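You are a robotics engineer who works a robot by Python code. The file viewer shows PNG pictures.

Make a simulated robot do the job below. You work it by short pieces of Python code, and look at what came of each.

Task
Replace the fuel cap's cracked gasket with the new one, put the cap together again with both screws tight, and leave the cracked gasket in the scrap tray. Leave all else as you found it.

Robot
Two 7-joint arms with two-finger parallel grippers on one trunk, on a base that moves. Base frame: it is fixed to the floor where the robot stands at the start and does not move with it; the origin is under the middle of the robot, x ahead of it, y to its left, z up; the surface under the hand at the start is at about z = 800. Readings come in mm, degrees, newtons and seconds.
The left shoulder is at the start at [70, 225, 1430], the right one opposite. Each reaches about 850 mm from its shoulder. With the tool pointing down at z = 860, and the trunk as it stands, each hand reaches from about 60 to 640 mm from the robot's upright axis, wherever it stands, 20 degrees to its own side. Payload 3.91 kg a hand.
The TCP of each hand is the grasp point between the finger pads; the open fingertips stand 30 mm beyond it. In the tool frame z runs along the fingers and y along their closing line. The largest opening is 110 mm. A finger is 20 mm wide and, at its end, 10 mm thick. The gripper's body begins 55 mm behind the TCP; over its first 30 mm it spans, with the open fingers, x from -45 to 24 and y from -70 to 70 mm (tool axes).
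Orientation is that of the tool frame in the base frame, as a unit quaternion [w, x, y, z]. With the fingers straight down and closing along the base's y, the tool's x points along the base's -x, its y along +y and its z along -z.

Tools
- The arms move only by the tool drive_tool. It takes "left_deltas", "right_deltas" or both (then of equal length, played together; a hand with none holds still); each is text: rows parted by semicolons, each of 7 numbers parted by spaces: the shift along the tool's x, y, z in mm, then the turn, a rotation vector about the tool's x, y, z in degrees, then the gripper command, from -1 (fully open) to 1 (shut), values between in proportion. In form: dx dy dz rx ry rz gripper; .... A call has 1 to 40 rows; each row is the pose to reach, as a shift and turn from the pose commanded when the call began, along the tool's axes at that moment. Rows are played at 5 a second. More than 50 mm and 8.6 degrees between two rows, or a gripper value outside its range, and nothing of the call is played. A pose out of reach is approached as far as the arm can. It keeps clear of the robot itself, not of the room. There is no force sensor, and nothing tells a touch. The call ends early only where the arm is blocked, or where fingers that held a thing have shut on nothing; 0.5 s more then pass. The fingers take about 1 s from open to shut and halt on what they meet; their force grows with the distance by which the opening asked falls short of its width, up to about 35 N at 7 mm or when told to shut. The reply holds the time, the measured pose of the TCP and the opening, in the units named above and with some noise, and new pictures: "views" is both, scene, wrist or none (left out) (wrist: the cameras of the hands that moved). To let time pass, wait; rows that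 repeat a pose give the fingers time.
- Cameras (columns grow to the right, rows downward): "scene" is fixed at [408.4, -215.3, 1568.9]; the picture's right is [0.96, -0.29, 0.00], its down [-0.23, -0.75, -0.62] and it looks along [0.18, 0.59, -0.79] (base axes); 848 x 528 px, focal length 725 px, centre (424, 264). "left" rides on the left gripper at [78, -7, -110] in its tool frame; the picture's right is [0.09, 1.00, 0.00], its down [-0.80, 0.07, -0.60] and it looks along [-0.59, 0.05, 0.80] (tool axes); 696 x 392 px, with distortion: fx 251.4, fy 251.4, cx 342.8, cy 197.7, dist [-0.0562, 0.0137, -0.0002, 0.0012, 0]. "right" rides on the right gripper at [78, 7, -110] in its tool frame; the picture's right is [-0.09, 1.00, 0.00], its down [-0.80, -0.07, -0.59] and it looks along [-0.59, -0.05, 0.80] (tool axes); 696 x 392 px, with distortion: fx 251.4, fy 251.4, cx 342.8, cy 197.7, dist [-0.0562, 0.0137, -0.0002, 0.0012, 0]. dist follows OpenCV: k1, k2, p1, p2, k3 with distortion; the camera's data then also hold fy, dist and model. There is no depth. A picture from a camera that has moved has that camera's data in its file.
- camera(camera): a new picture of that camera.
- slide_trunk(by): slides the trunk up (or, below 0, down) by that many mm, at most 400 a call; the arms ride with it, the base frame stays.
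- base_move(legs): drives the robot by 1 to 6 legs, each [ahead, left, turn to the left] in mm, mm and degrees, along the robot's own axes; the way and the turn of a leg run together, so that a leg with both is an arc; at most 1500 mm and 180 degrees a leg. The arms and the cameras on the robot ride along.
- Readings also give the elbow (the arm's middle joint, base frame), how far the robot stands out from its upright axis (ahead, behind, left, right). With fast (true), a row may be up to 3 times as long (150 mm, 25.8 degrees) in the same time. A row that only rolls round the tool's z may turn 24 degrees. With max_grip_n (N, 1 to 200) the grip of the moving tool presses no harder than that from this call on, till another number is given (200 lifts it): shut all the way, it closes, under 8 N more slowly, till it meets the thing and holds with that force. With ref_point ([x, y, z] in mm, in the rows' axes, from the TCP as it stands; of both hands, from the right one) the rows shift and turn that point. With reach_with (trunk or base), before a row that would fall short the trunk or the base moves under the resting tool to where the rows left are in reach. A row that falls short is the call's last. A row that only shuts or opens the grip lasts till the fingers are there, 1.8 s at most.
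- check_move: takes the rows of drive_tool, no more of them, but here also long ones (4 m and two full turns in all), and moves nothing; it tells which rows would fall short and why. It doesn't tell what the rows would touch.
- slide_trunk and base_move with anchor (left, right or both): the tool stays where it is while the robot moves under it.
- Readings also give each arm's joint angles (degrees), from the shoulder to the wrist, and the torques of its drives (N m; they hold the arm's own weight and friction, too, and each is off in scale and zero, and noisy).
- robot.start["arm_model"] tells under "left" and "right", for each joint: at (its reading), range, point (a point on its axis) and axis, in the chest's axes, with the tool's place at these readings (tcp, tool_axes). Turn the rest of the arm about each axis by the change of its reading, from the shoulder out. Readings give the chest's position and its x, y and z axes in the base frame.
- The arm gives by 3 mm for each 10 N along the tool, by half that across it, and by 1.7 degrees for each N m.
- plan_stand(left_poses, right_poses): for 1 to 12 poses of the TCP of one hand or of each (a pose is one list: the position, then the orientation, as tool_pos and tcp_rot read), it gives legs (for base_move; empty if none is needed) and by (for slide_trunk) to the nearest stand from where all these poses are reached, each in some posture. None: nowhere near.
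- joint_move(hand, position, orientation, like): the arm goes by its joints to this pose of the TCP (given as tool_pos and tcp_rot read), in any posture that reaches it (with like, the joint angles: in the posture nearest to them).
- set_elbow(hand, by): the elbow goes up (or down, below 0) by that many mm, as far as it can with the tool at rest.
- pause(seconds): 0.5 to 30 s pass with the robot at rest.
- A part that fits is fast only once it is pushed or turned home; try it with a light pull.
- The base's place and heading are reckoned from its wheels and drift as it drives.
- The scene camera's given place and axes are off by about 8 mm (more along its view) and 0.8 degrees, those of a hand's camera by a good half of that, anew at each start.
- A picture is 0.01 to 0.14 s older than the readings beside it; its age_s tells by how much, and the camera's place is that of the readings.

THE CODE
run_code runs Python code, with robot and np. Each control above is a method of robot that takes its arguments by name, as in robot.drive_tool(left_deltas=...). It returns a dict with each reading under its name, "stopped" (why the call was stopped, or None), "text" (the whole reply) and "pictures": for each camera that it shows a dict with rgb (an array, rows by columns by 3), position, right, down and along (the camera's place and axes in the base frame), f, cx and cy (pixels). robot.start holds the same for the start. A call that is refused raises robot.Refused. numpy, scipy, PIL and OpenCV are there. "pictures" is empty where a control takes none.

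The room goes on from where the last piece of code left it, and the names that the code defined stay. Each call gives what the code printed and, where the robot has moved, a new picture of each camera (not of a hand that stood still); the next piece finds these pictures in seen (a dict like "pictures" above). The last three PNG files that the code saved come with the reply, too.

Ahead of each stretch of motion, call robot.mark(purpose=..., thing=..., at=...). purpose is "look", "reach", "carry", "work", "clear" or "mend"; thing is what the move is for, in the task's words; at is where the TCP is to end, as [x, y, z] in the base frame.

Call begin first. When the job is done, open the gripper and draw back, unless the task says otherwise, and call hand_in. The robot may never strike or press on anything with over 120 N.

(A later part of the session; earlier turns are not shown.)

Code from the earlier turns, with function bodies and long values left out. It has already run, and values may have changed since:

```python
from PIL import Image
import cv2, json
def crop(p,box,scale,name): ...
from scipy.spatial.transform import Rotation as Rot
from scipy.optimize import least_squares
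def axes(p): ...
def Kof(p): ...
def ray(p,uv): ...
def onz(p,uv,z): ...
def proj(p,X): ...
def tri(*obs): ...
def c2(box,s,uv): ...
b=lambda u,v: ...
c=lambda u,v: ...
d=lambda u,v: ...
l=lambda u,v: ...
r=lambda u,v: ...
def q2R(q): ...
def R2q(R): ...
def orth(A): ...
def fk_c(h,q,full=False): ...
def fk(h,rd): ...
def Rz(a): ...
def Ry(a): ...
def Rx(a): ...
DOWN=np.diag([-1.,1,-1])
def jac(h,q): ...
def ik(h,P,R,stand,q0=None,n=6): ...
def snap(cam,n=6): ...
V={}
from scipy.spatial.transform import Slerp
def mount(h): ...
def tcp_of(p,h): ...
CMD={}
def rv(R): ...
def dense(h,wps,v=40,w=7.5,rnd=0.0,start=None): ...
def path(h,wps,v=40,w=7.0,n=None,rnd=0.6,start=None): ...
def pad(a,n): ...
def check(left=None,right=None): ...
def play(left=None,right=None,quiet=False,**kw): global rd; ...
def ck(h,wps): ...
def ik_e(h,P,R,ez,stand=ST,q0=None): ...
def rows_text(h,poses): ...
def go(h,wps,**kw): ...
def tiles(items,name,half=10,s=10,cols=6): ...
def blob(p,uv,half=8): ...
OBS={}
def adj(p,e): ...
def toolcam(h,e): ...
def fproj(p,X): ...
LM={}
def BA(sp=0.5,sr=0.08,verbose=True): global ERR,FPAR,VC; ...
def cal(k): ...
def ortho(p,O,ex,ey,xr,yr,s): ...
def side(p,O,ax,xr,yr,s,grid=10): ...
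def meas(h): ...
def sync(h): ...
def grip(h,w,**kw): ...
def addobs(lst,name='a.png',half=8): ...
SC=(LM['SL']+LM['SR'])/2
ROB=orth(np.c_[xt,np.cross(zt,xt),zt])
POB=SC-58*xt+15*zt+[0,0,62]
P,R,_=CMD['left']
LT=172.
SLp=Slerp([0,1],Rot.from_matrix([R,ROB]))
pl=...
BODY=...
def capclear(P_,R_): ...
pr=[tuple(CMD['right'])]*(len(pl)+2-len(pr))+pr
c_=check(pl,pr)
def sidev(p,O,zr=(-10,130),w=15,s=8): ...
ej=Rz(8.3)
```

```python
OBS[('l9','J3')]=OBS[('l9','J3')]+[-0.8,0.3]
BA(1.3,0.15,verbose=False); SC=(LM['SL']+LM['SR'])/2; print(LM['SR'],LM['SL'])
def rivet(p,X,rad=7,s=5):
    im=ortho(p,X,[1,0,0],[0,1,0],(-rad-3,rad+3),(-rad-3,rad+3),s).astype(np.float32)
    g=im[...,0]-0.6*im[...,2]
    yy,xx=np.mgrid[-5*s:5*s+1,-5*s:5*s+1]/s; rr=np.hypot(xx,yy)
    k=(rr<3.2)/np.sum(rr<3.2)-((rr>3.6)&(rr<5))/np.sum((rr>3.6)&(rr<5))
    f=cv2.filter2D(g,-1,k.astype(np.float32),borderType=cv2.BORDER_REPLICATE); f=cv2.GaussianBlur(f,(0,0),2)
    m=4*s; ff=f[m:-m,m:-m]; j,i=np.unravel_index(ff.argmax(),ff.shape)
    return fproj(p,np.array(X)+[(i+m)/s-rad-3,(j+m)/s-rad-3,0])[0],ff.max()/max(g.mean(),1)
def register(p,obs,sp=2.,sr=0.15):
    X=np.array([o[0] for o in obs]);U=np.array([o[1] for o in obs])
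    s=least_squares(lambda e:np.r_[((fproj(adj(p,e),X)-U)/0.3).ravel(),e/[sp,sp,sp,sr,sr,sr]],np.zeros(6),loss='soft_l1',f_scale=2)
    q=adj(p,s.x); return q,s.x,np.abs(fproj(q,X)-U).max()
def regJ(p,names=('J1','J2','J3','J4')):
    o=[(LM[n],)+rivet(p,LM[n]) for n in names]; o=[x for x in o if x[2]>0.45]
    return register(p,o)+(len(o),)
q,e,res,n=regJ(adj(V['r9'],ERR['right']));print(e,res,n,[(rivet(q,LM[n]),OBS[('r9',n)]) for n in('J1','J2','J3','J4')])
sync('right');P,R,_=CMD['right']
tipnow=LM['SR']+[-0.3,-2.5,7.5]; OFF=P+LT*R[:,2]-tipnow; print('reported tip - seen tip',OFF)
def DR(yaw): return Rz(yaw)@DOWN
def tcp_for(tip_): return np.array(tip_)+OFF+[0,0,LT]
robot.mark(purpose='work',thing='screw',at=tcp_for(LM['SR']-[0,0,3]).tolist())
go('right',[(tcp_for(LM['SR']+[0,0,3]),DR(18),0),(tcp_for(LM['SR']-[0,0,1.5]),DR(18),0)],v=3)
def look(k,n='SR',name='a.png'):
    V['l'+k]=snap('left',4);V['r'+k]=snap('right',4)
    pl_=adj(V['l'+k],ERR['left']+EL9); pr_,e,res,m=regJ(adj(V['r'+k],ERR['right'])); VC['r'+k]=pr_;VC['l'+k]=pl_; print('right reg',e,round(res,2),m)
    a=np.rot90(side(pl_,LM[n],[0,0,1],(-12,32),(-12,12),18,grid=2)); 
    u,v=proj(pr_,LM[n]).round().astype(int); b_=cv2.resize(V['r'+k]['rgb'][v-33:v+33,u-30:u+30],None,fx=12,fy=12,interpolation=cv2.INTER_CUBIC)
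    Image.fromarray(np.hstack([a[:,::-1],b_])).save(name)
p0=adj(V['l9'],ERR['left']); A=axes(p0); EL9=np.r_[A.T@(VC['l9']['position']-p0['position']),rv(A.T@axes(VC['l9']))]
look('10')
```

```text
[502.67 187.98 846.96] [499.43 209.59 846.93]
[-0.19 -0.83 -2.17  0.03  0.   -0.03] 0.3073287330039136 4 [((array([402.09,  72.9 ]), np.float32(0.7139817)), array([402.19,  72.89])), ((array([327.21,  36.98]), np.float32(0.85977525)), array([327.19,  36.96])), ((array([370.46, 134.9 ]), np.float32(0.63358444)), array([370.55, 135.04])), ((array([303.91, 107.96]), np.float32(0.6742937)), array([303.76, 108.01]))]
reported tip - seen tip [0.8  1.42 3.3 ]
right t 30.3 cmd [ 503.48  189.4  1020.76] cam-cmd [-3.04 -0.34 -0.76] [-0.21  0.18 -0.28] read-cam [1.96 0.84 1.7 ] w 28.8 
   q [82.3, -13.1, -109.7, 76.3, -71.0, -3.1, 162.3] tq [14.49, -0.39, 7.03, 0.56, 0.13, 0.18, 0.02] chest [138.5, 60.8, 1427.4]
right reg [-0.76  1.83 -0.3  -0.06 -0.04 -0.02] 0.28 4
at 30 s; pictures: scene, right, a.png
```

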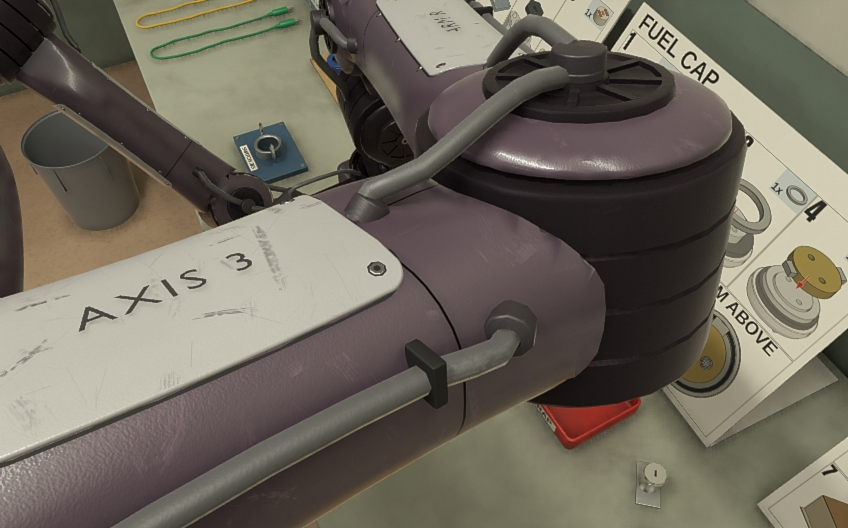

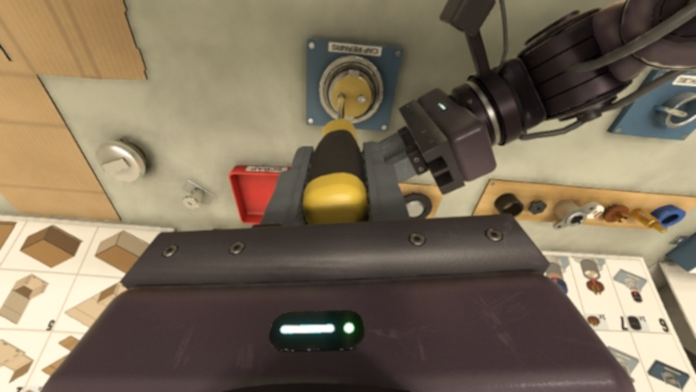

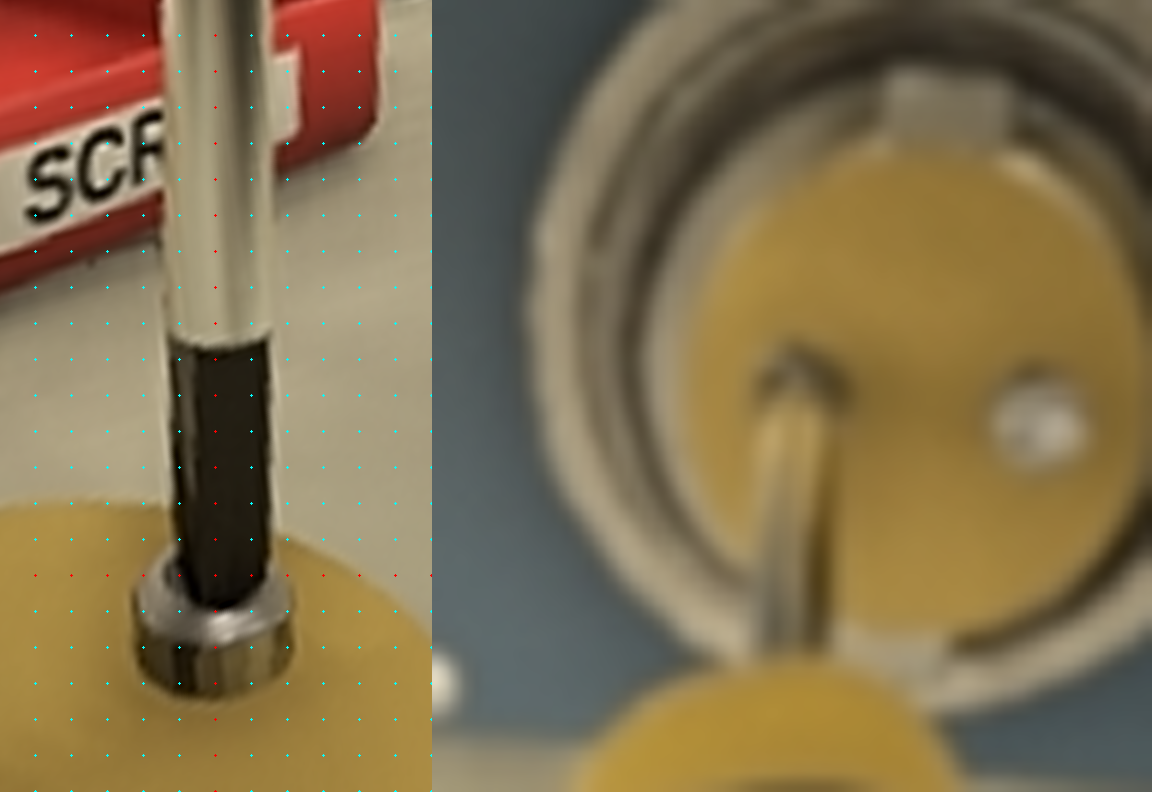

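```python
YAW=18.
def turn_rows(P0,P1,y0,y1,step=20):
    n=int(np.ceil(abs(y1-y0)/step))+1; sp=np.ones(n); sp[0]=sp[-1]=0.5; u=np.cumsum(sp)/sp.sum()
    return [(np.array(P0)+(np.array(P1)-P0)*t,DR(y0+(y1-y0)*t),0) for t in u]
Pp=tcp_for(LM['SR']-[0,0,6.5])
play(right=[(tcp_for(LM['SR']-[0,0,4]),DR(YAW),0),(Pp,DR(YAW),0),(Pp,DR(YAW),0)]+turn_rows(Pp,Pp,YAW,138,15)); YAW=138.
look('11')
```

```text
right t 33.1 cmd [ 503.48  189.4  1015.76] cam-cmd [-0.13 -1.3   3.61] [-0.1  -0.04 -0.15] read-cam [-0.75  1.    0.64] w 28.8 
   q [89.8, -16.3, -118.9, 78.6, -61.7, 5.1, 48.4] tq [12.09, 0.98, 4.9, -1.25, 0.11, -0.02, -0.03] chest [138.2, 60.0, 1429.2]
right reg [ 0.52  0.46 -0.68 -0.    0.01  0.02] 0.07 2
at 33 s; pictures: scene, right, a.png
```

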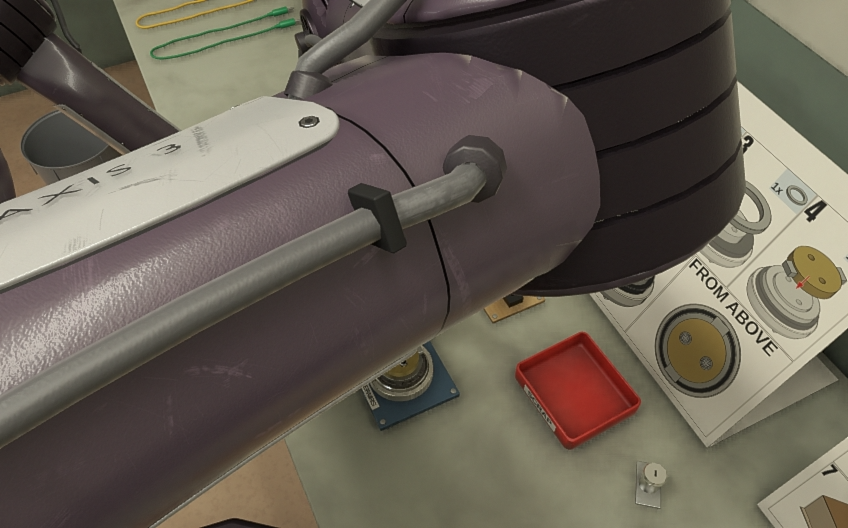

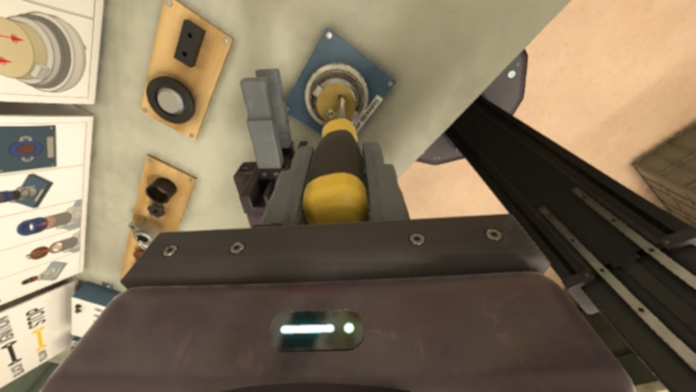

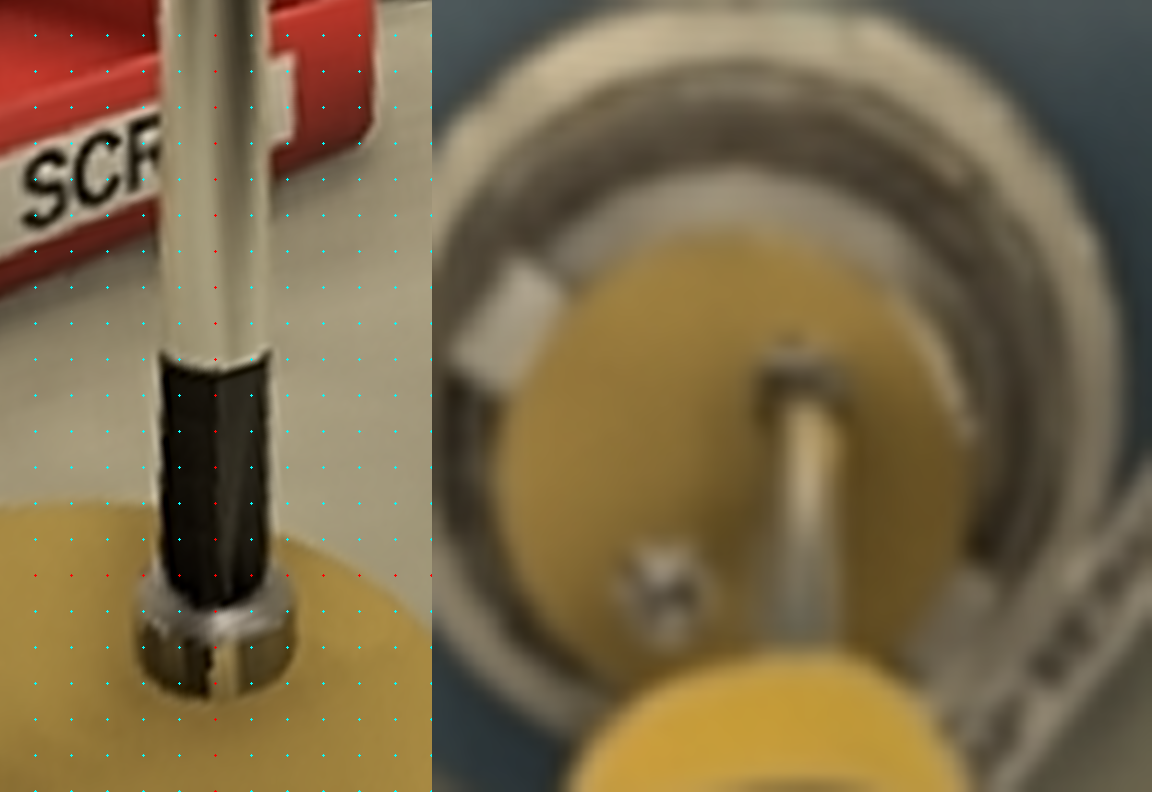

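```python
play(right=turn_rows(Pp,Pp,YAW,342,22)); YAW=342.
def gray(p): 
    g=p['f32'].mean(2); return (g/g[20:220,470:690].mean()).astype(np.float32)
REF='l9'
def regL(p):
    ref=VC[REF]; m=np.zeros((392,696),np.uint8)
    pts=[SC+[r_*np.cos(a),r_*np.sin(a),z] for a in np.linspace(0,6.28,40) for r_,z in((25,-4),(30,-20))]
    cv2.fillConvexPoly(m,cv2.convexHull(fproj(ref,np.array(pts)).astype(np.int32)),255)
    for n in('SL','SR'):
        pts=[LM[n]+[6.5*np.cos(a),6.5*np.sin(a),z] for a in np.linspace(0,6.28,20) for z in(-5,40)]
        cv2.fillConvexPoly(m,cv2.convexHull(fproj(ref,np.array(pts)).astype(np.int32)),0)
    W=np.eye(2,3,dtype=np.float32)
    cc,W=cv2.findTransformECC(gray(p),gray(V[REF]),W,cv2.MOTION_TRANSLATION,(3,100,1e-6),m,3)
    q=dict(ref); q['f32']=p['f32'];q['rgb']=p['rgb']; q['cx']=ref['cx']-W[0,2]; q['cy']=ref['cy']-W[1,2]
    return q,W[:,2],cc
def strip(p,n,zr=(-12,32),w=9,s=18):
    a=np.rot90(side(p,LM[n],[0,0,1],zr,(-w,w),s,grid=2))[:,::-1].copy()
    for z in range(int(np.ceil(zr[0]/4))*4,zr[1],4): cv2.putText(a,str(z),(0,int((zr[1]-z)*s)+4),0,0.4,(255,255,255),1)
    return a
def look(k,n='SR',prev=(),name='a.png',zr=(-12,32)):
    V['l'+k]=snap('left',4);V['r'+k]=snap('right',4)
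    pl_,W,cc=regL(V['l'+k]); VC['l'+k]=pl_
    try:
        pr_,e,res,m=regJ(adj(V['r'+k],ERR['right'])); VC['r'+k]=pr_; print('left shift',W,round(cc,3),'right reg',e,round(res,2),m)
    except Exception as ex: print('no right reg')
    Image.fromarray(np.hstack([strip(VC['l'+j],n,zr) for j in list(prev)+[k]])).save(name)
for k in('l10','l11'): VC[k]=regL(V[k])[0]
look('12',prev=('9','10','11'))
```

```text
right t 35.6 cmd [ 503.48  189.4  1015.76] cam-cmd [-1.09 -0.09  3.93] [-0.06 -0.04 -0.15] read-cam [ 0.41 -0.31  0.82] w 28.8 
   q [91.8, -17.3, -121.2, 79.2, -58.9, 7.2, -153.9] tq [11.77, 0.56, 4.16, -0.8, 0.27, 0.08, -0.03] chest [136.3, 60.8, 1430.4]
left shift [1.82 0.09] 0.995 right reg [-0.56  0.81 -0.6  -0.02 -0.05  0.05] 0.13 3
at 36 s; pictures: scene, right, a.png
```

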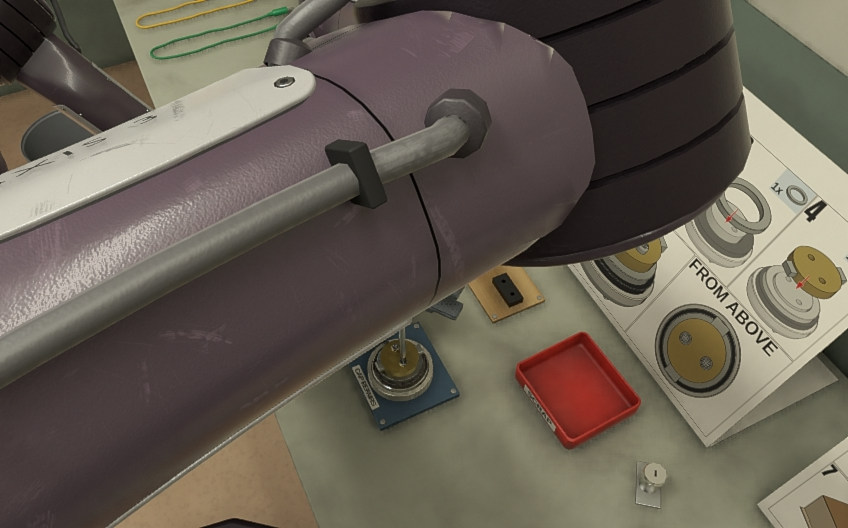

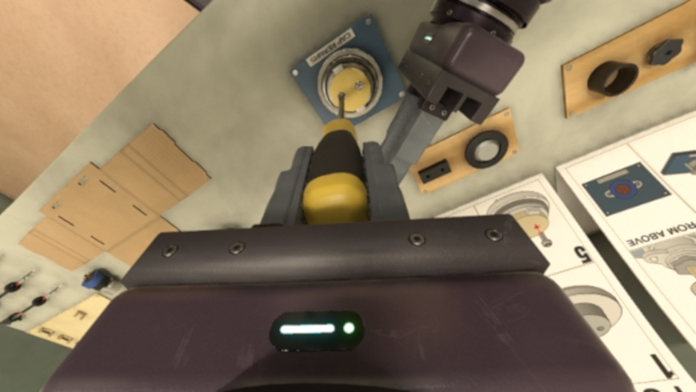

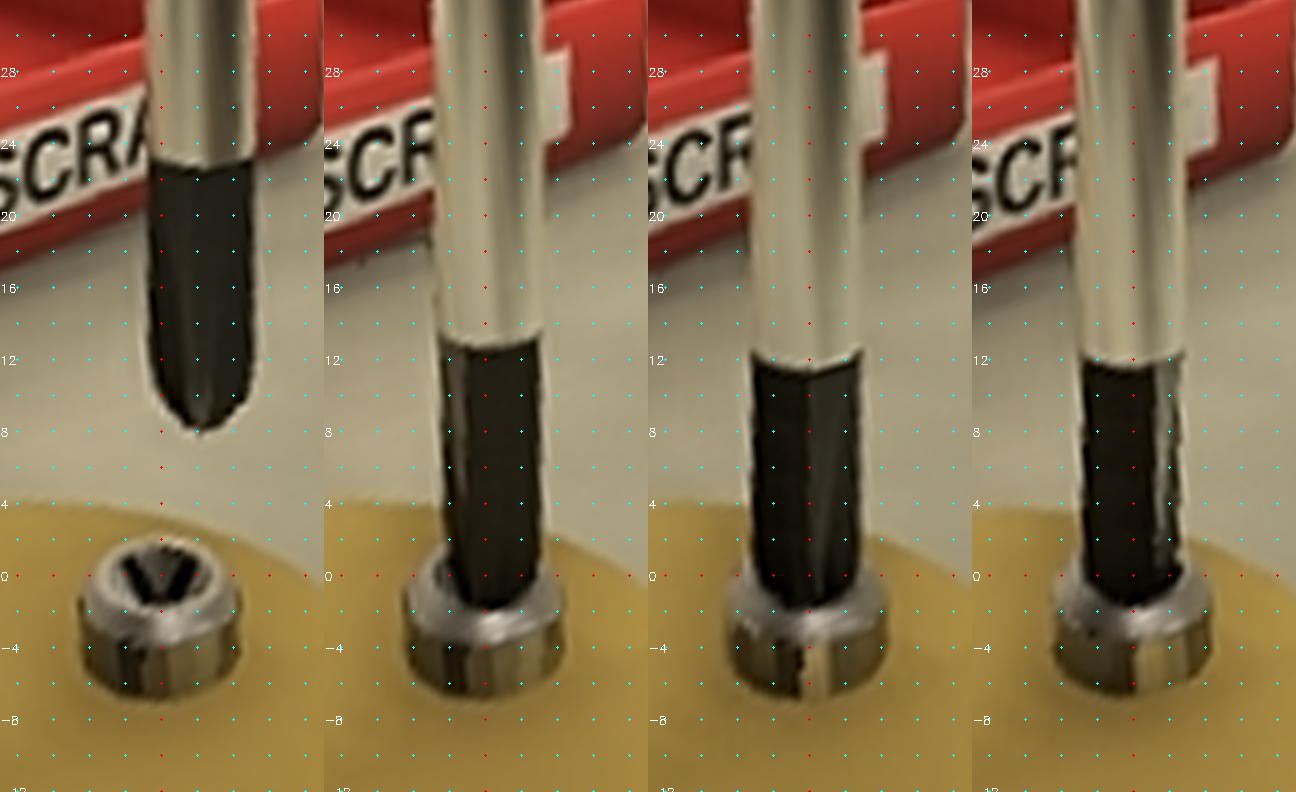

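```python
Pu=tcp_for(LM['SR']+[0,0,4.5])
play(right=[(tcp_for(LM['SR']-[0,0,1]),DR(YAW),0),(Pu,DR(YAW),0)]+turn_rows(Pu,Pu,YAW,18,23.5)); YAW=18.
look('13',prev=('9','12'),zr=(-12,24))
Image.fromarray(np.hstack([strip(VC[k],'SR',(-9,6),7,40) for k in('l9','l13')])).save('b.png')
```

```text
right t 39.5 cmd [ 503.48  189.4  1026.76] cam-cmd [-1.34  0.44 -0.5 ] [-0.01  0.03 -0.28] read-cam [-0.53 -1.14  1.14] w 28.8 
   q [74.8, -10.8, -100.6, 74.3, -78.6, -12.3, 157.5] tq [14.35, -2.6, 7.75, 1.32, 0.0, 0.15, -0.06] chest [137.7, 58.8, 1431.1]
left shift [0.62 0.47] 0.997 right reg [-1.74  0.33 -1.02 -0.01 -0.05 -0.05] 0.29 4
at 39 s; pictures: scene, right, a.png, b.png
```

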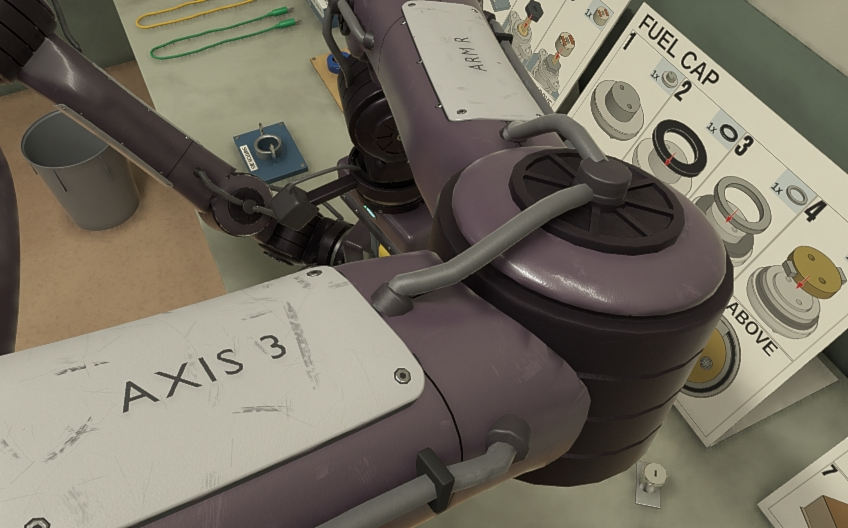

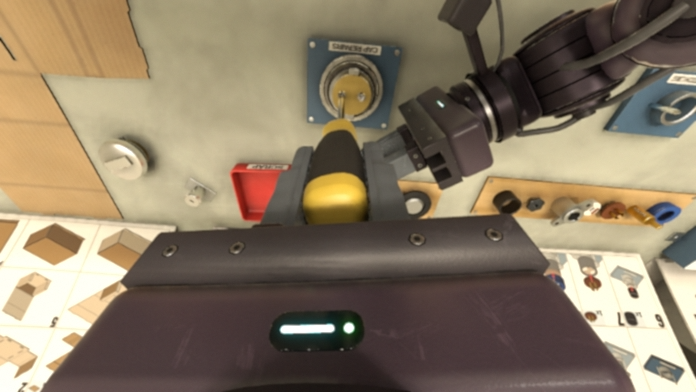

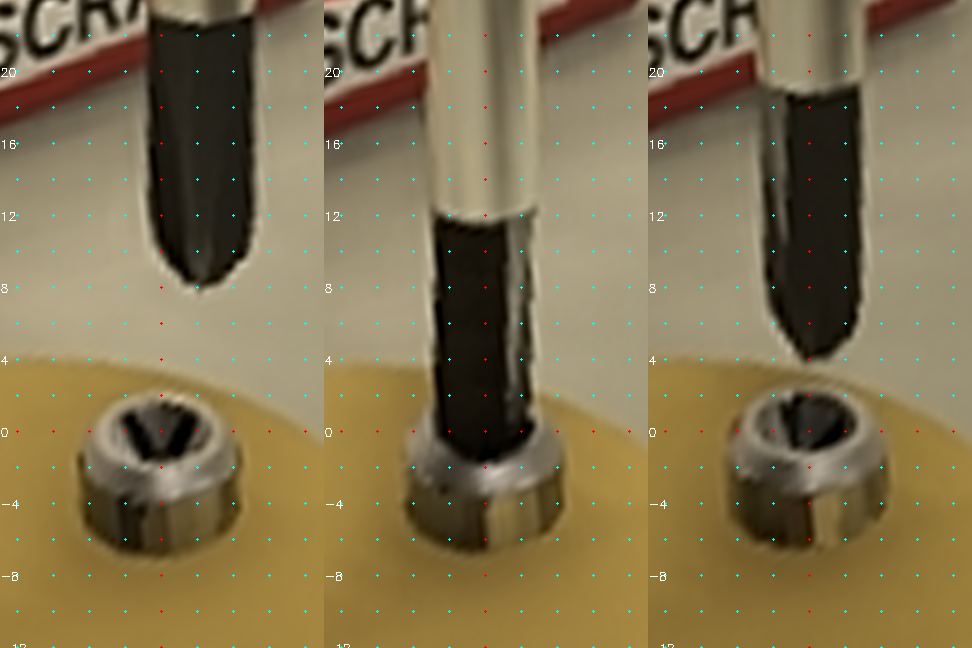

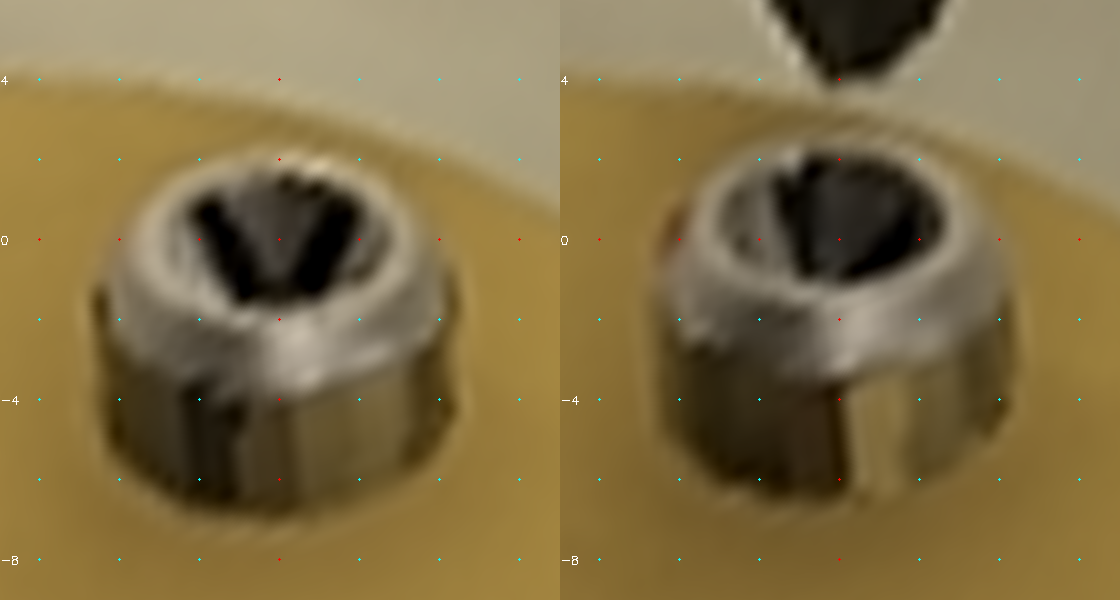

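```python
def graymap(p,n,zr=(-8,22),w=7,s=20):
    ey=np.cross([0,0,1.],LM[n]-p['position']);ey/=np.linalg.norm(ey)
    im=ortho(p,LM[n],ey,[0,0,1],(-w,w),zr,s).astype(np.float32)
    return np.clip((im[...,2]+3)/(im[...,0]+3),0.45,0.75)
def headrise(p,n):
    T=graymap(VC[REF],n,(-5,2.6),4.8); I=graymap(p,n,(-8,22),7)
    m=cv2.matchTemplate(I,T,cv2.TM_CCOEFF_NORMED); j,i=np.unravel_index(m.argmax(),m.shape)
    return round(j/20-3,2),round(i/20-2.2,2),round(float(m.max()),2)
print(headrise(VC['l13'],'SR'),headrise(VC['l13'],'SL'))
def stroke(n,h,y0,y1,press=6.5,dh=0.6,lift=5.0,dxy=(0,0)):
    global YAW
    B=LM[n]+[dxy[0],dxy[1],h]; Pu=tcp_for(B+[0,0,4.0]); rows=[]
    if abs(YAW-y0)>1 or np.linalg.norm(CMD['right'][0]-Pu)>2:
        rows+=turn_rows(CMD['right'][0],CMD['right'][0],YAW,y0,23.5) if abs(YAW-y0)>1 else []
    Pp=tcp_for(B-[0,0,press])
    rows+=[(tcp_for(B+[0,0,1]),DR(y0),0),(tcp_for(B-[0,0,3]),DR(y0),0),(Pp,DR(y0),0)]
    rows+=turn_rows(Pp,Pp,y0,y1,22)
    if lift: rows+=[(tcp_for(B+[0,0,dh-1]),DR(y1),0),(tcp_for(B+[0,0,dh+lift]),DR(y1),0)]
    play(right=rows); YAW=y1
stroke('SR',0.5,62,335)
look('14',prev=('9','13'),zr=(-12,24));print(headrise(VC['l14'],'SR'))
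```

```text
(np.float64(0.5), np.float64(0.0), 0.84) (np.float64(-0.05), np.float64(0.05), 0.9)
right t 44.2 cmd [ 503.48  189.4  1028.36] cam-cmd [-1.48  0.29 -0.66] [-0.13  0.16 -0.05] read-cam [ 0.7   0.01 -0.3 ] w 28.8 
   q [93.8, -17.4, -121.2, 80.6, -58.5, 8.6, -145.6] tq [13.9, 1.26, 6.52, -2.03, 0.06, 0.14, -0.03] chest [137.6, 58.6, 1430.7]
left shift [0.44 0.07] 0.997 right reg [-0.82  1.15 -0.55 -0.03 -0.02  0.01] 0.13 3
(np.float64(1.15), np.float64(-0.05), 0.75)
at 44 s; pictures: scene, right, a.png
```

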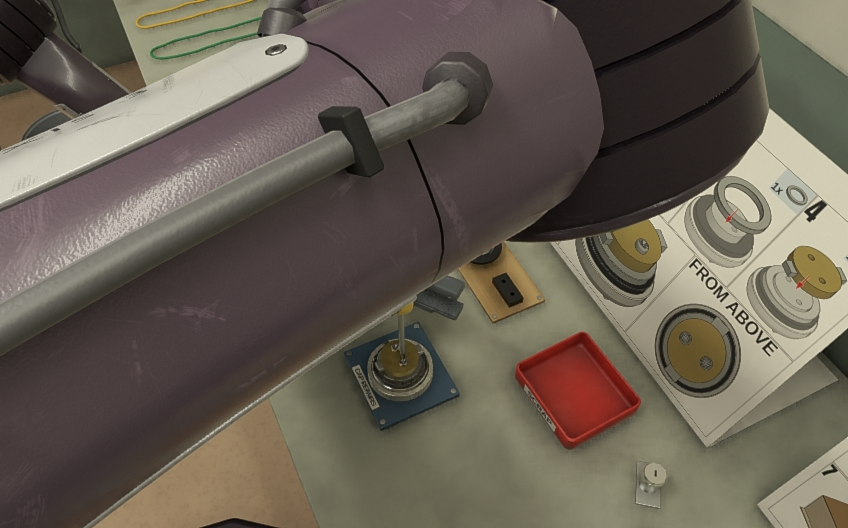

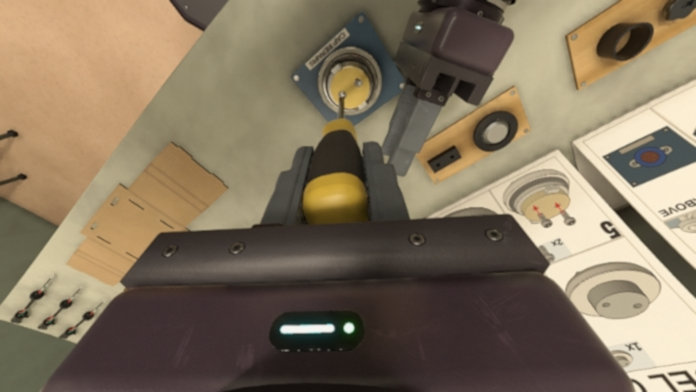

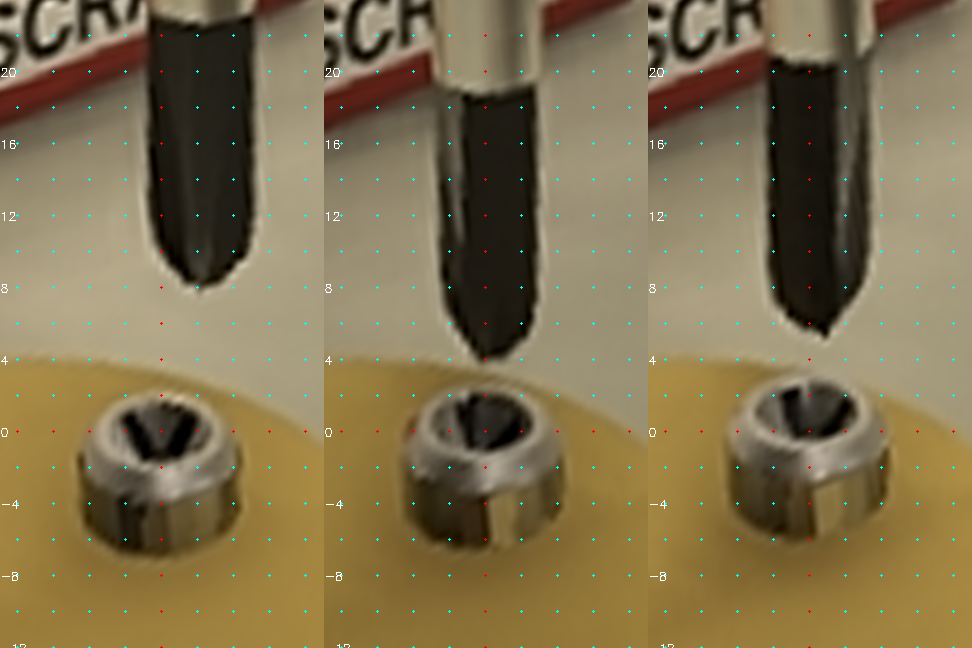

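```python
KN=15
def unscrew_loop(n,h,maxn=4,**kw):
    global KN
    ks=[]
    for i in range(maxn):
        stroke(n,h,55,335,**kw); k=str(KN);KN+=1
        look(k,n,prev=ks[-3:],zr=(-12,26)); ks.append(k); hr=headrise(VC['l'+k],n); print('rise',hr)
        ok=abs(hr[0]-h-0.6)<0.2 and abs(hr[1])<0.3 and hr[2]>0.6; h=hr[0]
        if not ok: break
    return h
hR=unscrew_loop('SR',1.15,3)
```

```text
right t 51.0 cmd [ 503.48  189.4  1029.01] cam-cmd [-1.15 -0.3   1.21] [-0.26 -0.12 -0.08] read-cam [-1.72 -1.81 -1.12] w 28.8 
   q [92.7, -16.8, -120.1, 80.5, -59.9, 7.2, -146.5] tq [13.83, 0.94, 6.65, -1.68, 0.09, 0.1, -0.06] chest [137.6, 61.1, 1431.2]
left shift [-0.11  0.03] 0.998 right reg [-1.2  -0.22 -0.38  0.01 -0.02 -0.03] 0.09 3
rise (np.float64(1.85), np.float64(-0.05), 0.66)
right t 57.9 cmd [ 503.48  189.4  1029.71] cam-cmd [-0.39 -0.45 -0.95] [-0.3   0.21 -0.22] read-cam [-0.29 -0.96  1.54] w 28.8 
   q [93.5, -17.1, -120.6, 80.4, -59.3, 8.5, -146.0] tq [13.71, 1.0, 6.33, -1.95, 0.14, 0.17, -0.07] chest [137.6, 59.5, 1429.8]
left shift [ 0.3  -0.09] 0.998 right reg [-0.74  0.52 -1.65  0.   -0.01 -0.01] 0.14 3
rise (np.float64(2.3), np.float64(-0.15), 0.6)
at 58 s; pictures: scene, a.png
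```

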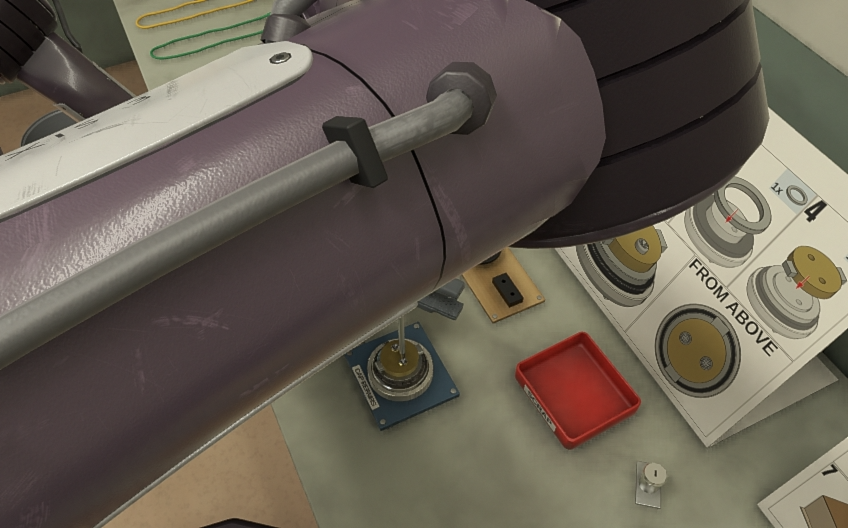

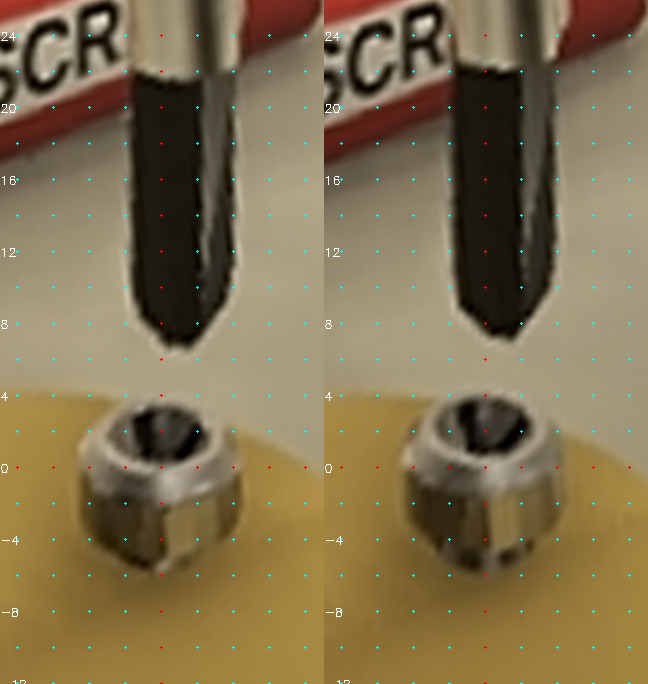

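```python
def lum(p,n,zr,w,s=20):
    ey=np.cross([0,0,1.],LM[n]-p['position']);ey/=np.linalg.norm(ey)
    return ortho(p,LM[n],ey,[0,0,1],(-w,w),zr,s).astype(np.float32)[...,2]
TPL={'SR':('l14',1.15),'SL':('l9',0.)}
def headrise(p,n):
    k,h0=TPL[n]; T=lum(VC[k],n,(h0-4,h0+1.8),3.4); I=lum(p,n,(-8,22),7)
    m=cv2.matchTemplate(I,T,cv2.TM_CCOEFF_NORMED); j,i=np.unravel_index(m.argmax(),m.shape)
    return float(round(j/20-4,2)),float(round(i/20-3.6,2)),round(float(m.max()),2)
print([headrise(VC[k],'SR') for k in('l9','l13','l14','l15','l16')])
hR=unscrew_loop('SR',2.35,2,dxy=(0.3,0.4))
```

```text
[(0.0, 0.2, 0.87), (0.55, 0.05, 0.93), (1.15, 0.0, 1.0), (1.8, 0.0, 0.96), (2.3, -0.05, 0.94)]
right t 64.6 cmd [ 503.78  189.8  1030.21] cam-cmd [-2.3  -1.19  0.3 ] [-0.28  0.15  0.04] read-cam [ 0.42 -0.51  0.79] w 28.8 
   q [92.8, -16.9, -120.2, 80.3, -59.9, 7.7, -146.5] tq [14.35, 1.02, 6.97, -1.81, 0.01, 0.12, -0.02] chest [138.7, 60.1, 1431.8]
left shift [-0.52  0.02] 0.996 right reg [-0.5   0.44  0.01 -0.02  0.   -0.01] 0.18 3
rise (3.15, 0.0, 0.91)
right t 71.5 cmd [ 503.78  189.8  1031.01] cam-cmd [-2.19  0.02 -0.91] [-0.23 -0.03 -0.03] read-cam [ 0.92 -0.52  1.21] w 28.8 
   q [94.6, -17.5, -121.1, 80.9, -58.5, 9.2, -145.3] tq [13.89, 1.37, 6.51, -2.42, 0.05, 0.12, -0.07] chest [138.0, 60.1, 1428.5]
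left shift [ 0.5  -0.04] 0.997 right reg [ 0.03  1.12 -1.29 -0.02  0.02 -0.02] 0.1 3
rise (3.55, -0.05, 0.92)
at 71 s; pictures: scene, a.png
```

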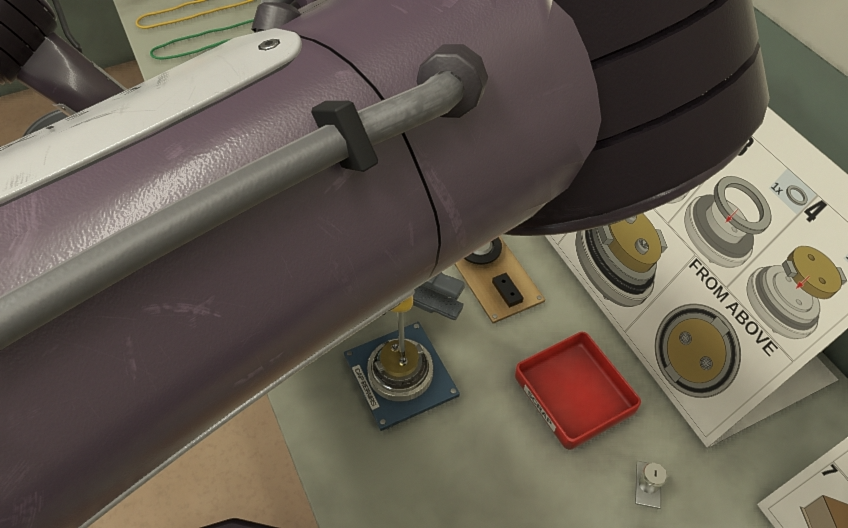

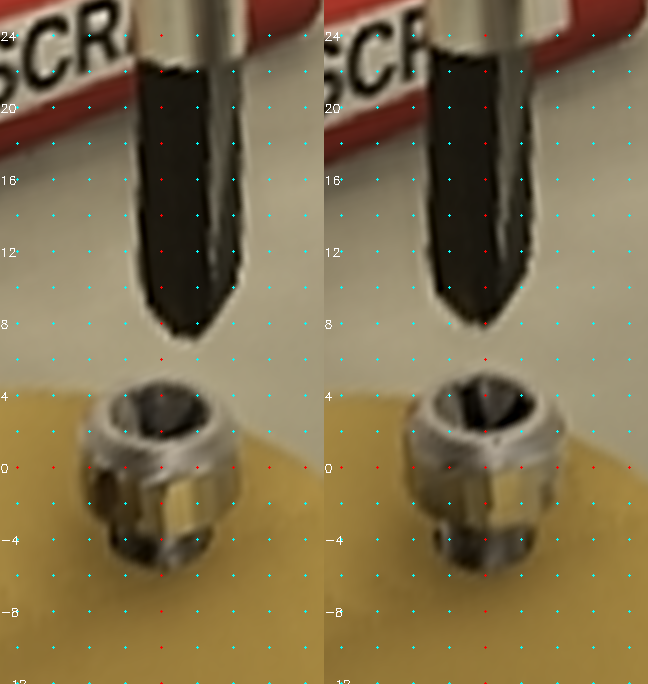

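```python
def unscrew_loop(n,h,maxn=4,prev=(),**kw):
    global KN
    ks=list(prev)
    for i in range(maxn):
        stroke(n,h,55,335,**kw); k=str(KN);KN+=1
        look(k,n,prev=ks[-3:],zr=(-12,28)); ks.append(k); hr=headrise(VC['l'+k],n); print(k,'rise',hr)
        ok=abs(hr[0]-h-0.6)<0.25 and abs(hr[1])<0.25 and hr[2]>0.7
        if not ok: return hr[0]
        h+=0.6
    return h
hR=unscrew_loop('SR',3.55,2,prev=('18',),dxy=(0.3,0.4))
```

```text
right t 78.4 cmd [ 503.78  189.8  1031.41] cam-cmd [-1.35  0.19  0.13] [-0.23 -0.07 -0.23] read-cam [-0.13 -0.2   0.16] w 28.8 
   q [93.4, -17.0, -120.0, 80.5, -60.0, 8.0, -146.2] tq [14.15, 1.18, 6.7, -1.92, 0.1, 0.13, -0.03] chest [138.3, 60.8, 1428.2]
left shift [-0.22  0.31] 0.996 right reg [-1.03  0.76 -0.35 -0.02  0.   -0.07] 0.13 3
19 rise (4.25, -0.2, 0.91)
right t 85.1 cmd [ 503.78  189.8  1032.01] cam-cmd [-0.73 -0.41 -0.2 ] [-0.19 -0.07 -0.04] read-cam [-0.25  1.11 -0.41] w 28.8 
   q [93.8, -17.2, -120.6, 80.5, -59.3, 8.3, -145.9] tq [13.83, 1.41, 6.67, -1.81, 0.1, 0.18, -0.04] chest [139.2, 62.8, 1430.6]
left shift [-0.47  0.75] 0.994 right reg [-0.44  0.85 -0.57 -0.02  0.01 -0.04] 0.15 3
20 rise (4.25, -0.15, 0.89)
at 85 s; pictures: scene, a.png
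```

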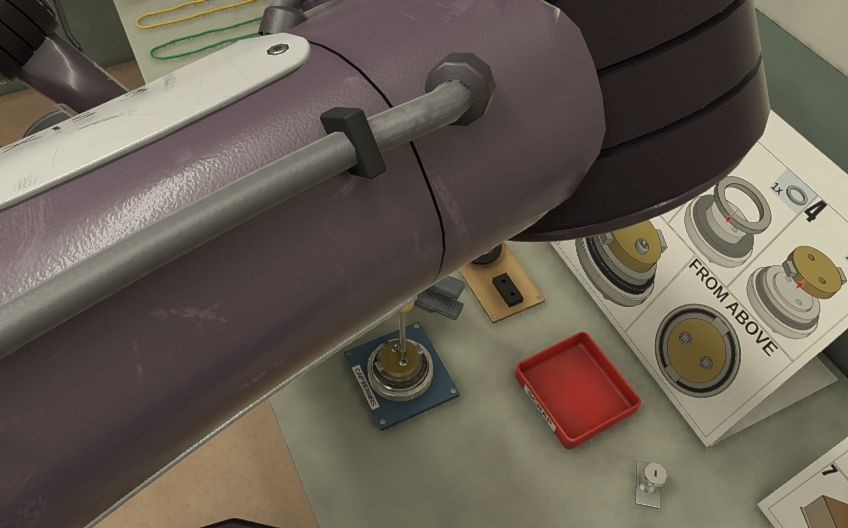

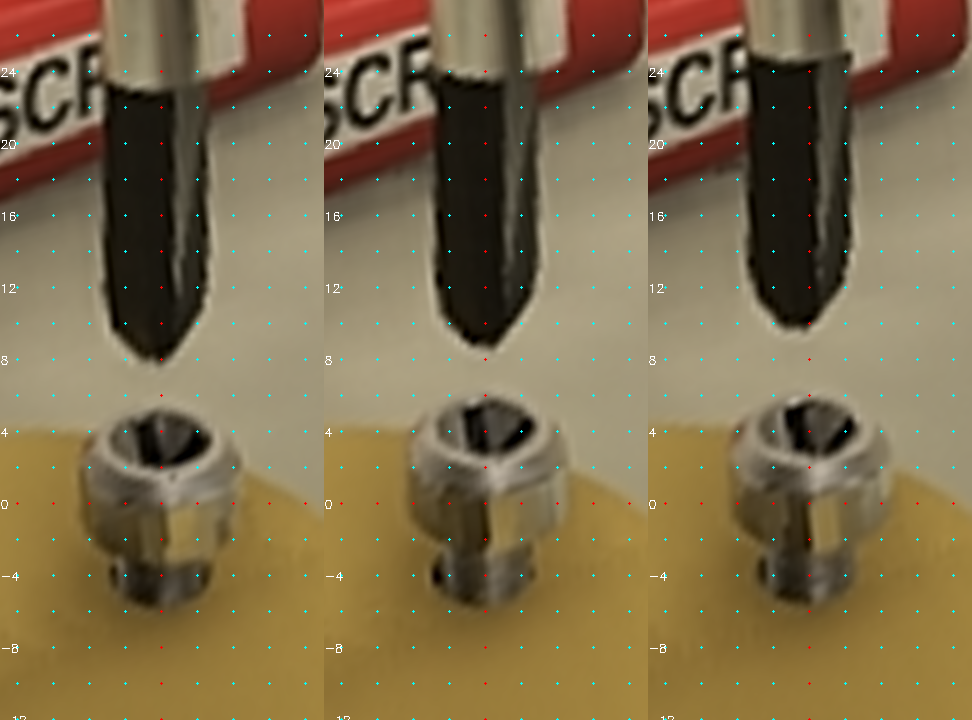

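```python
OFF=OFF+[0.3,0.4,0.6]
Pa=CMD['right'][0]; Pb=tcp_for(LM['SL']+[0,0,4.5])
rows=turn_rows(Pa,Pb,YAW,0,23.5)
n_=len(rows); rows=[(Pa if False else P_,R_,0) for P_,R_,_ in rows]
# keep the height until clear of the first screw
rows=[(np.r_[P_[:2],Pa[2]+1 if i<n_*0.5 else Pa[2]+1+(Pb[2]-Pa[2]-1)*((i+1)/n_-0.5)*2],R_,0) for i,(P_,R_,_) in enumerate(rows)]
c_=check(right=rows);print(c_);assert c_.startswith('every')
robot.mark(purpose='reach',thing='screw',at=Pb.tolist())
play(right=rows,fast=True); YAW=0
k=str(KN);KN+=1;look(k,'SL',prev=('9',));print(k)
def tipR(k,n):
    p=VC['r'+k]; A=axes(p); return p['position']+A@TIPC-LM[n]
cs=[axes(VC[k_]).T@(LM['SR']+[0,0,z]-VC[k_]['position']) for k_,z in(('r11',-3.4),('r12',-3.0),('r10',-1.9))];print(cs)
TIPC=np.mean(cs[:2],0)
for j in range(9,21): print(j,tipR(str(j),'SR'))
print(tipR(k,'SL'))
```

```text
every row is in reach
right t 88.6 cmd [ 500.53  211.41 1027.33] cam-cmd [-0.87 -1.3  -1.39] [-0.22  0.06 -0.2 ] read-cam [-0.46  0.69  2.66] w 28.8 
   q [71.4, -14.7, -96.8, 68.3, -81.5, -16.0, 173.1] tq [14.58, -3.44, 7.02, 2.15, 0.05, 0.01, -0.07] chest [139.4, 62.9, 1430.4]
left shift [-0.37  1.15] 0.992 right reg [-0.06  0.53 -2.11 -0.01 -0.02  0.01] 0.18 4
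21
[array([  -1.8 , -112.08,  274.82]), array([  -1.94, -112.5 ,  274.62]), array([  -1.74, -111.67,  274.79])]
9 [-0.41 -2.32  6.4 ]
10 [-0.5  -0.26 -2.21]
11 [ 0.21 -0.12 -3.44]
12 [ 0.24 -0.02 -2.95]
13 [ 0.04 -0.4   3.67]
14 [-0.69 -0.24  5.24]
15 [-0.77 -1.07  6.77]
16 [-0.86 -0.77  6.77]
17 [-1.25 -1.3   7.17]
18 [-0.49  0.68  8.19]
19 [ 0.11 -0.34  8.69]
20 [ 0.99 -0.24  9.17]
[-0.33 -0.46  4.37]
at 89 s; pictures: scene, right, a.png
```

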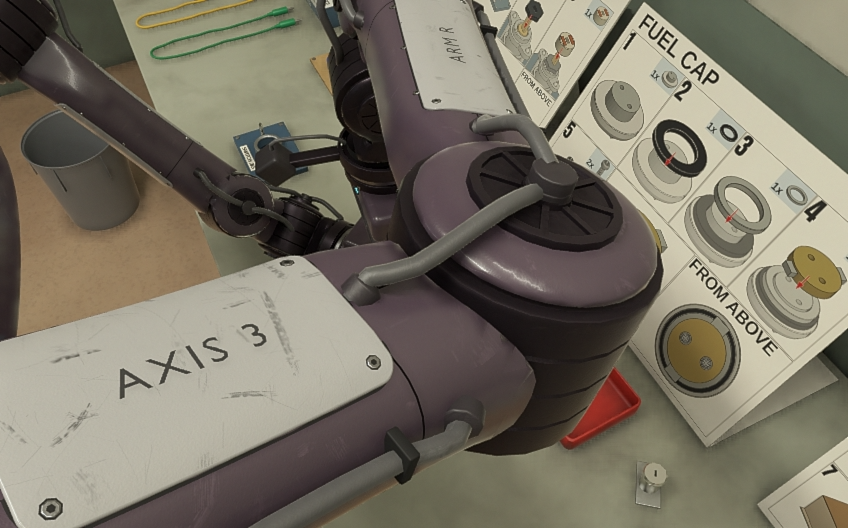

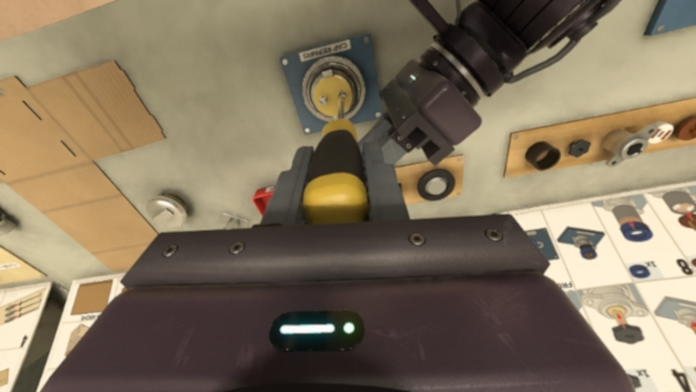

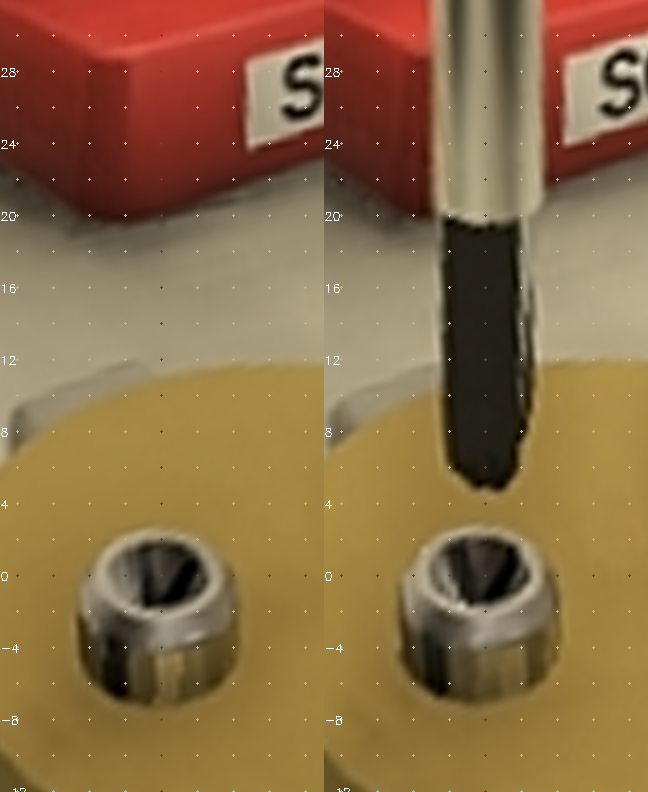

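```python
robot.mark(purpose='work',thing='screw',at=tcp_for(LM['SL']).tolist())
stroke('SL',0,0,335,dxy=(0.2,0.3))
k=str(KN);KN+=1;look(k,'SL',prev=('21',));hr=headrise(VC['l'+k],'SL');print(k,hr,tipR(k,'SL'))
```

```text
right t 93.5 cmd [ 500.73  211.71 1028.43] cam-cmd [-1.07  1.06  0.22] [-0.25  0.02 -0.21] read-cam [-0.36 -1.47  0.55] w 28.8 
   q [89.5, -20.0, -117.6, 74.4, -63.4, 6.5, -148.8] tq [14.12, 0.15, 6.91, -1.56, 0.01, 0.15, -0.02] chest [138.4, 61.3, 1432.6]
left shift [ 0.07 -0.13] 0.994 right reg [-1.37  0.98 -0.33 -0.03 -0.03 -0.04] 0.09 2
22 (0.75, 0.05, 0.83) [0.28 0.26 5.95]
at 93 s; pictures: scene, right, a.png
```

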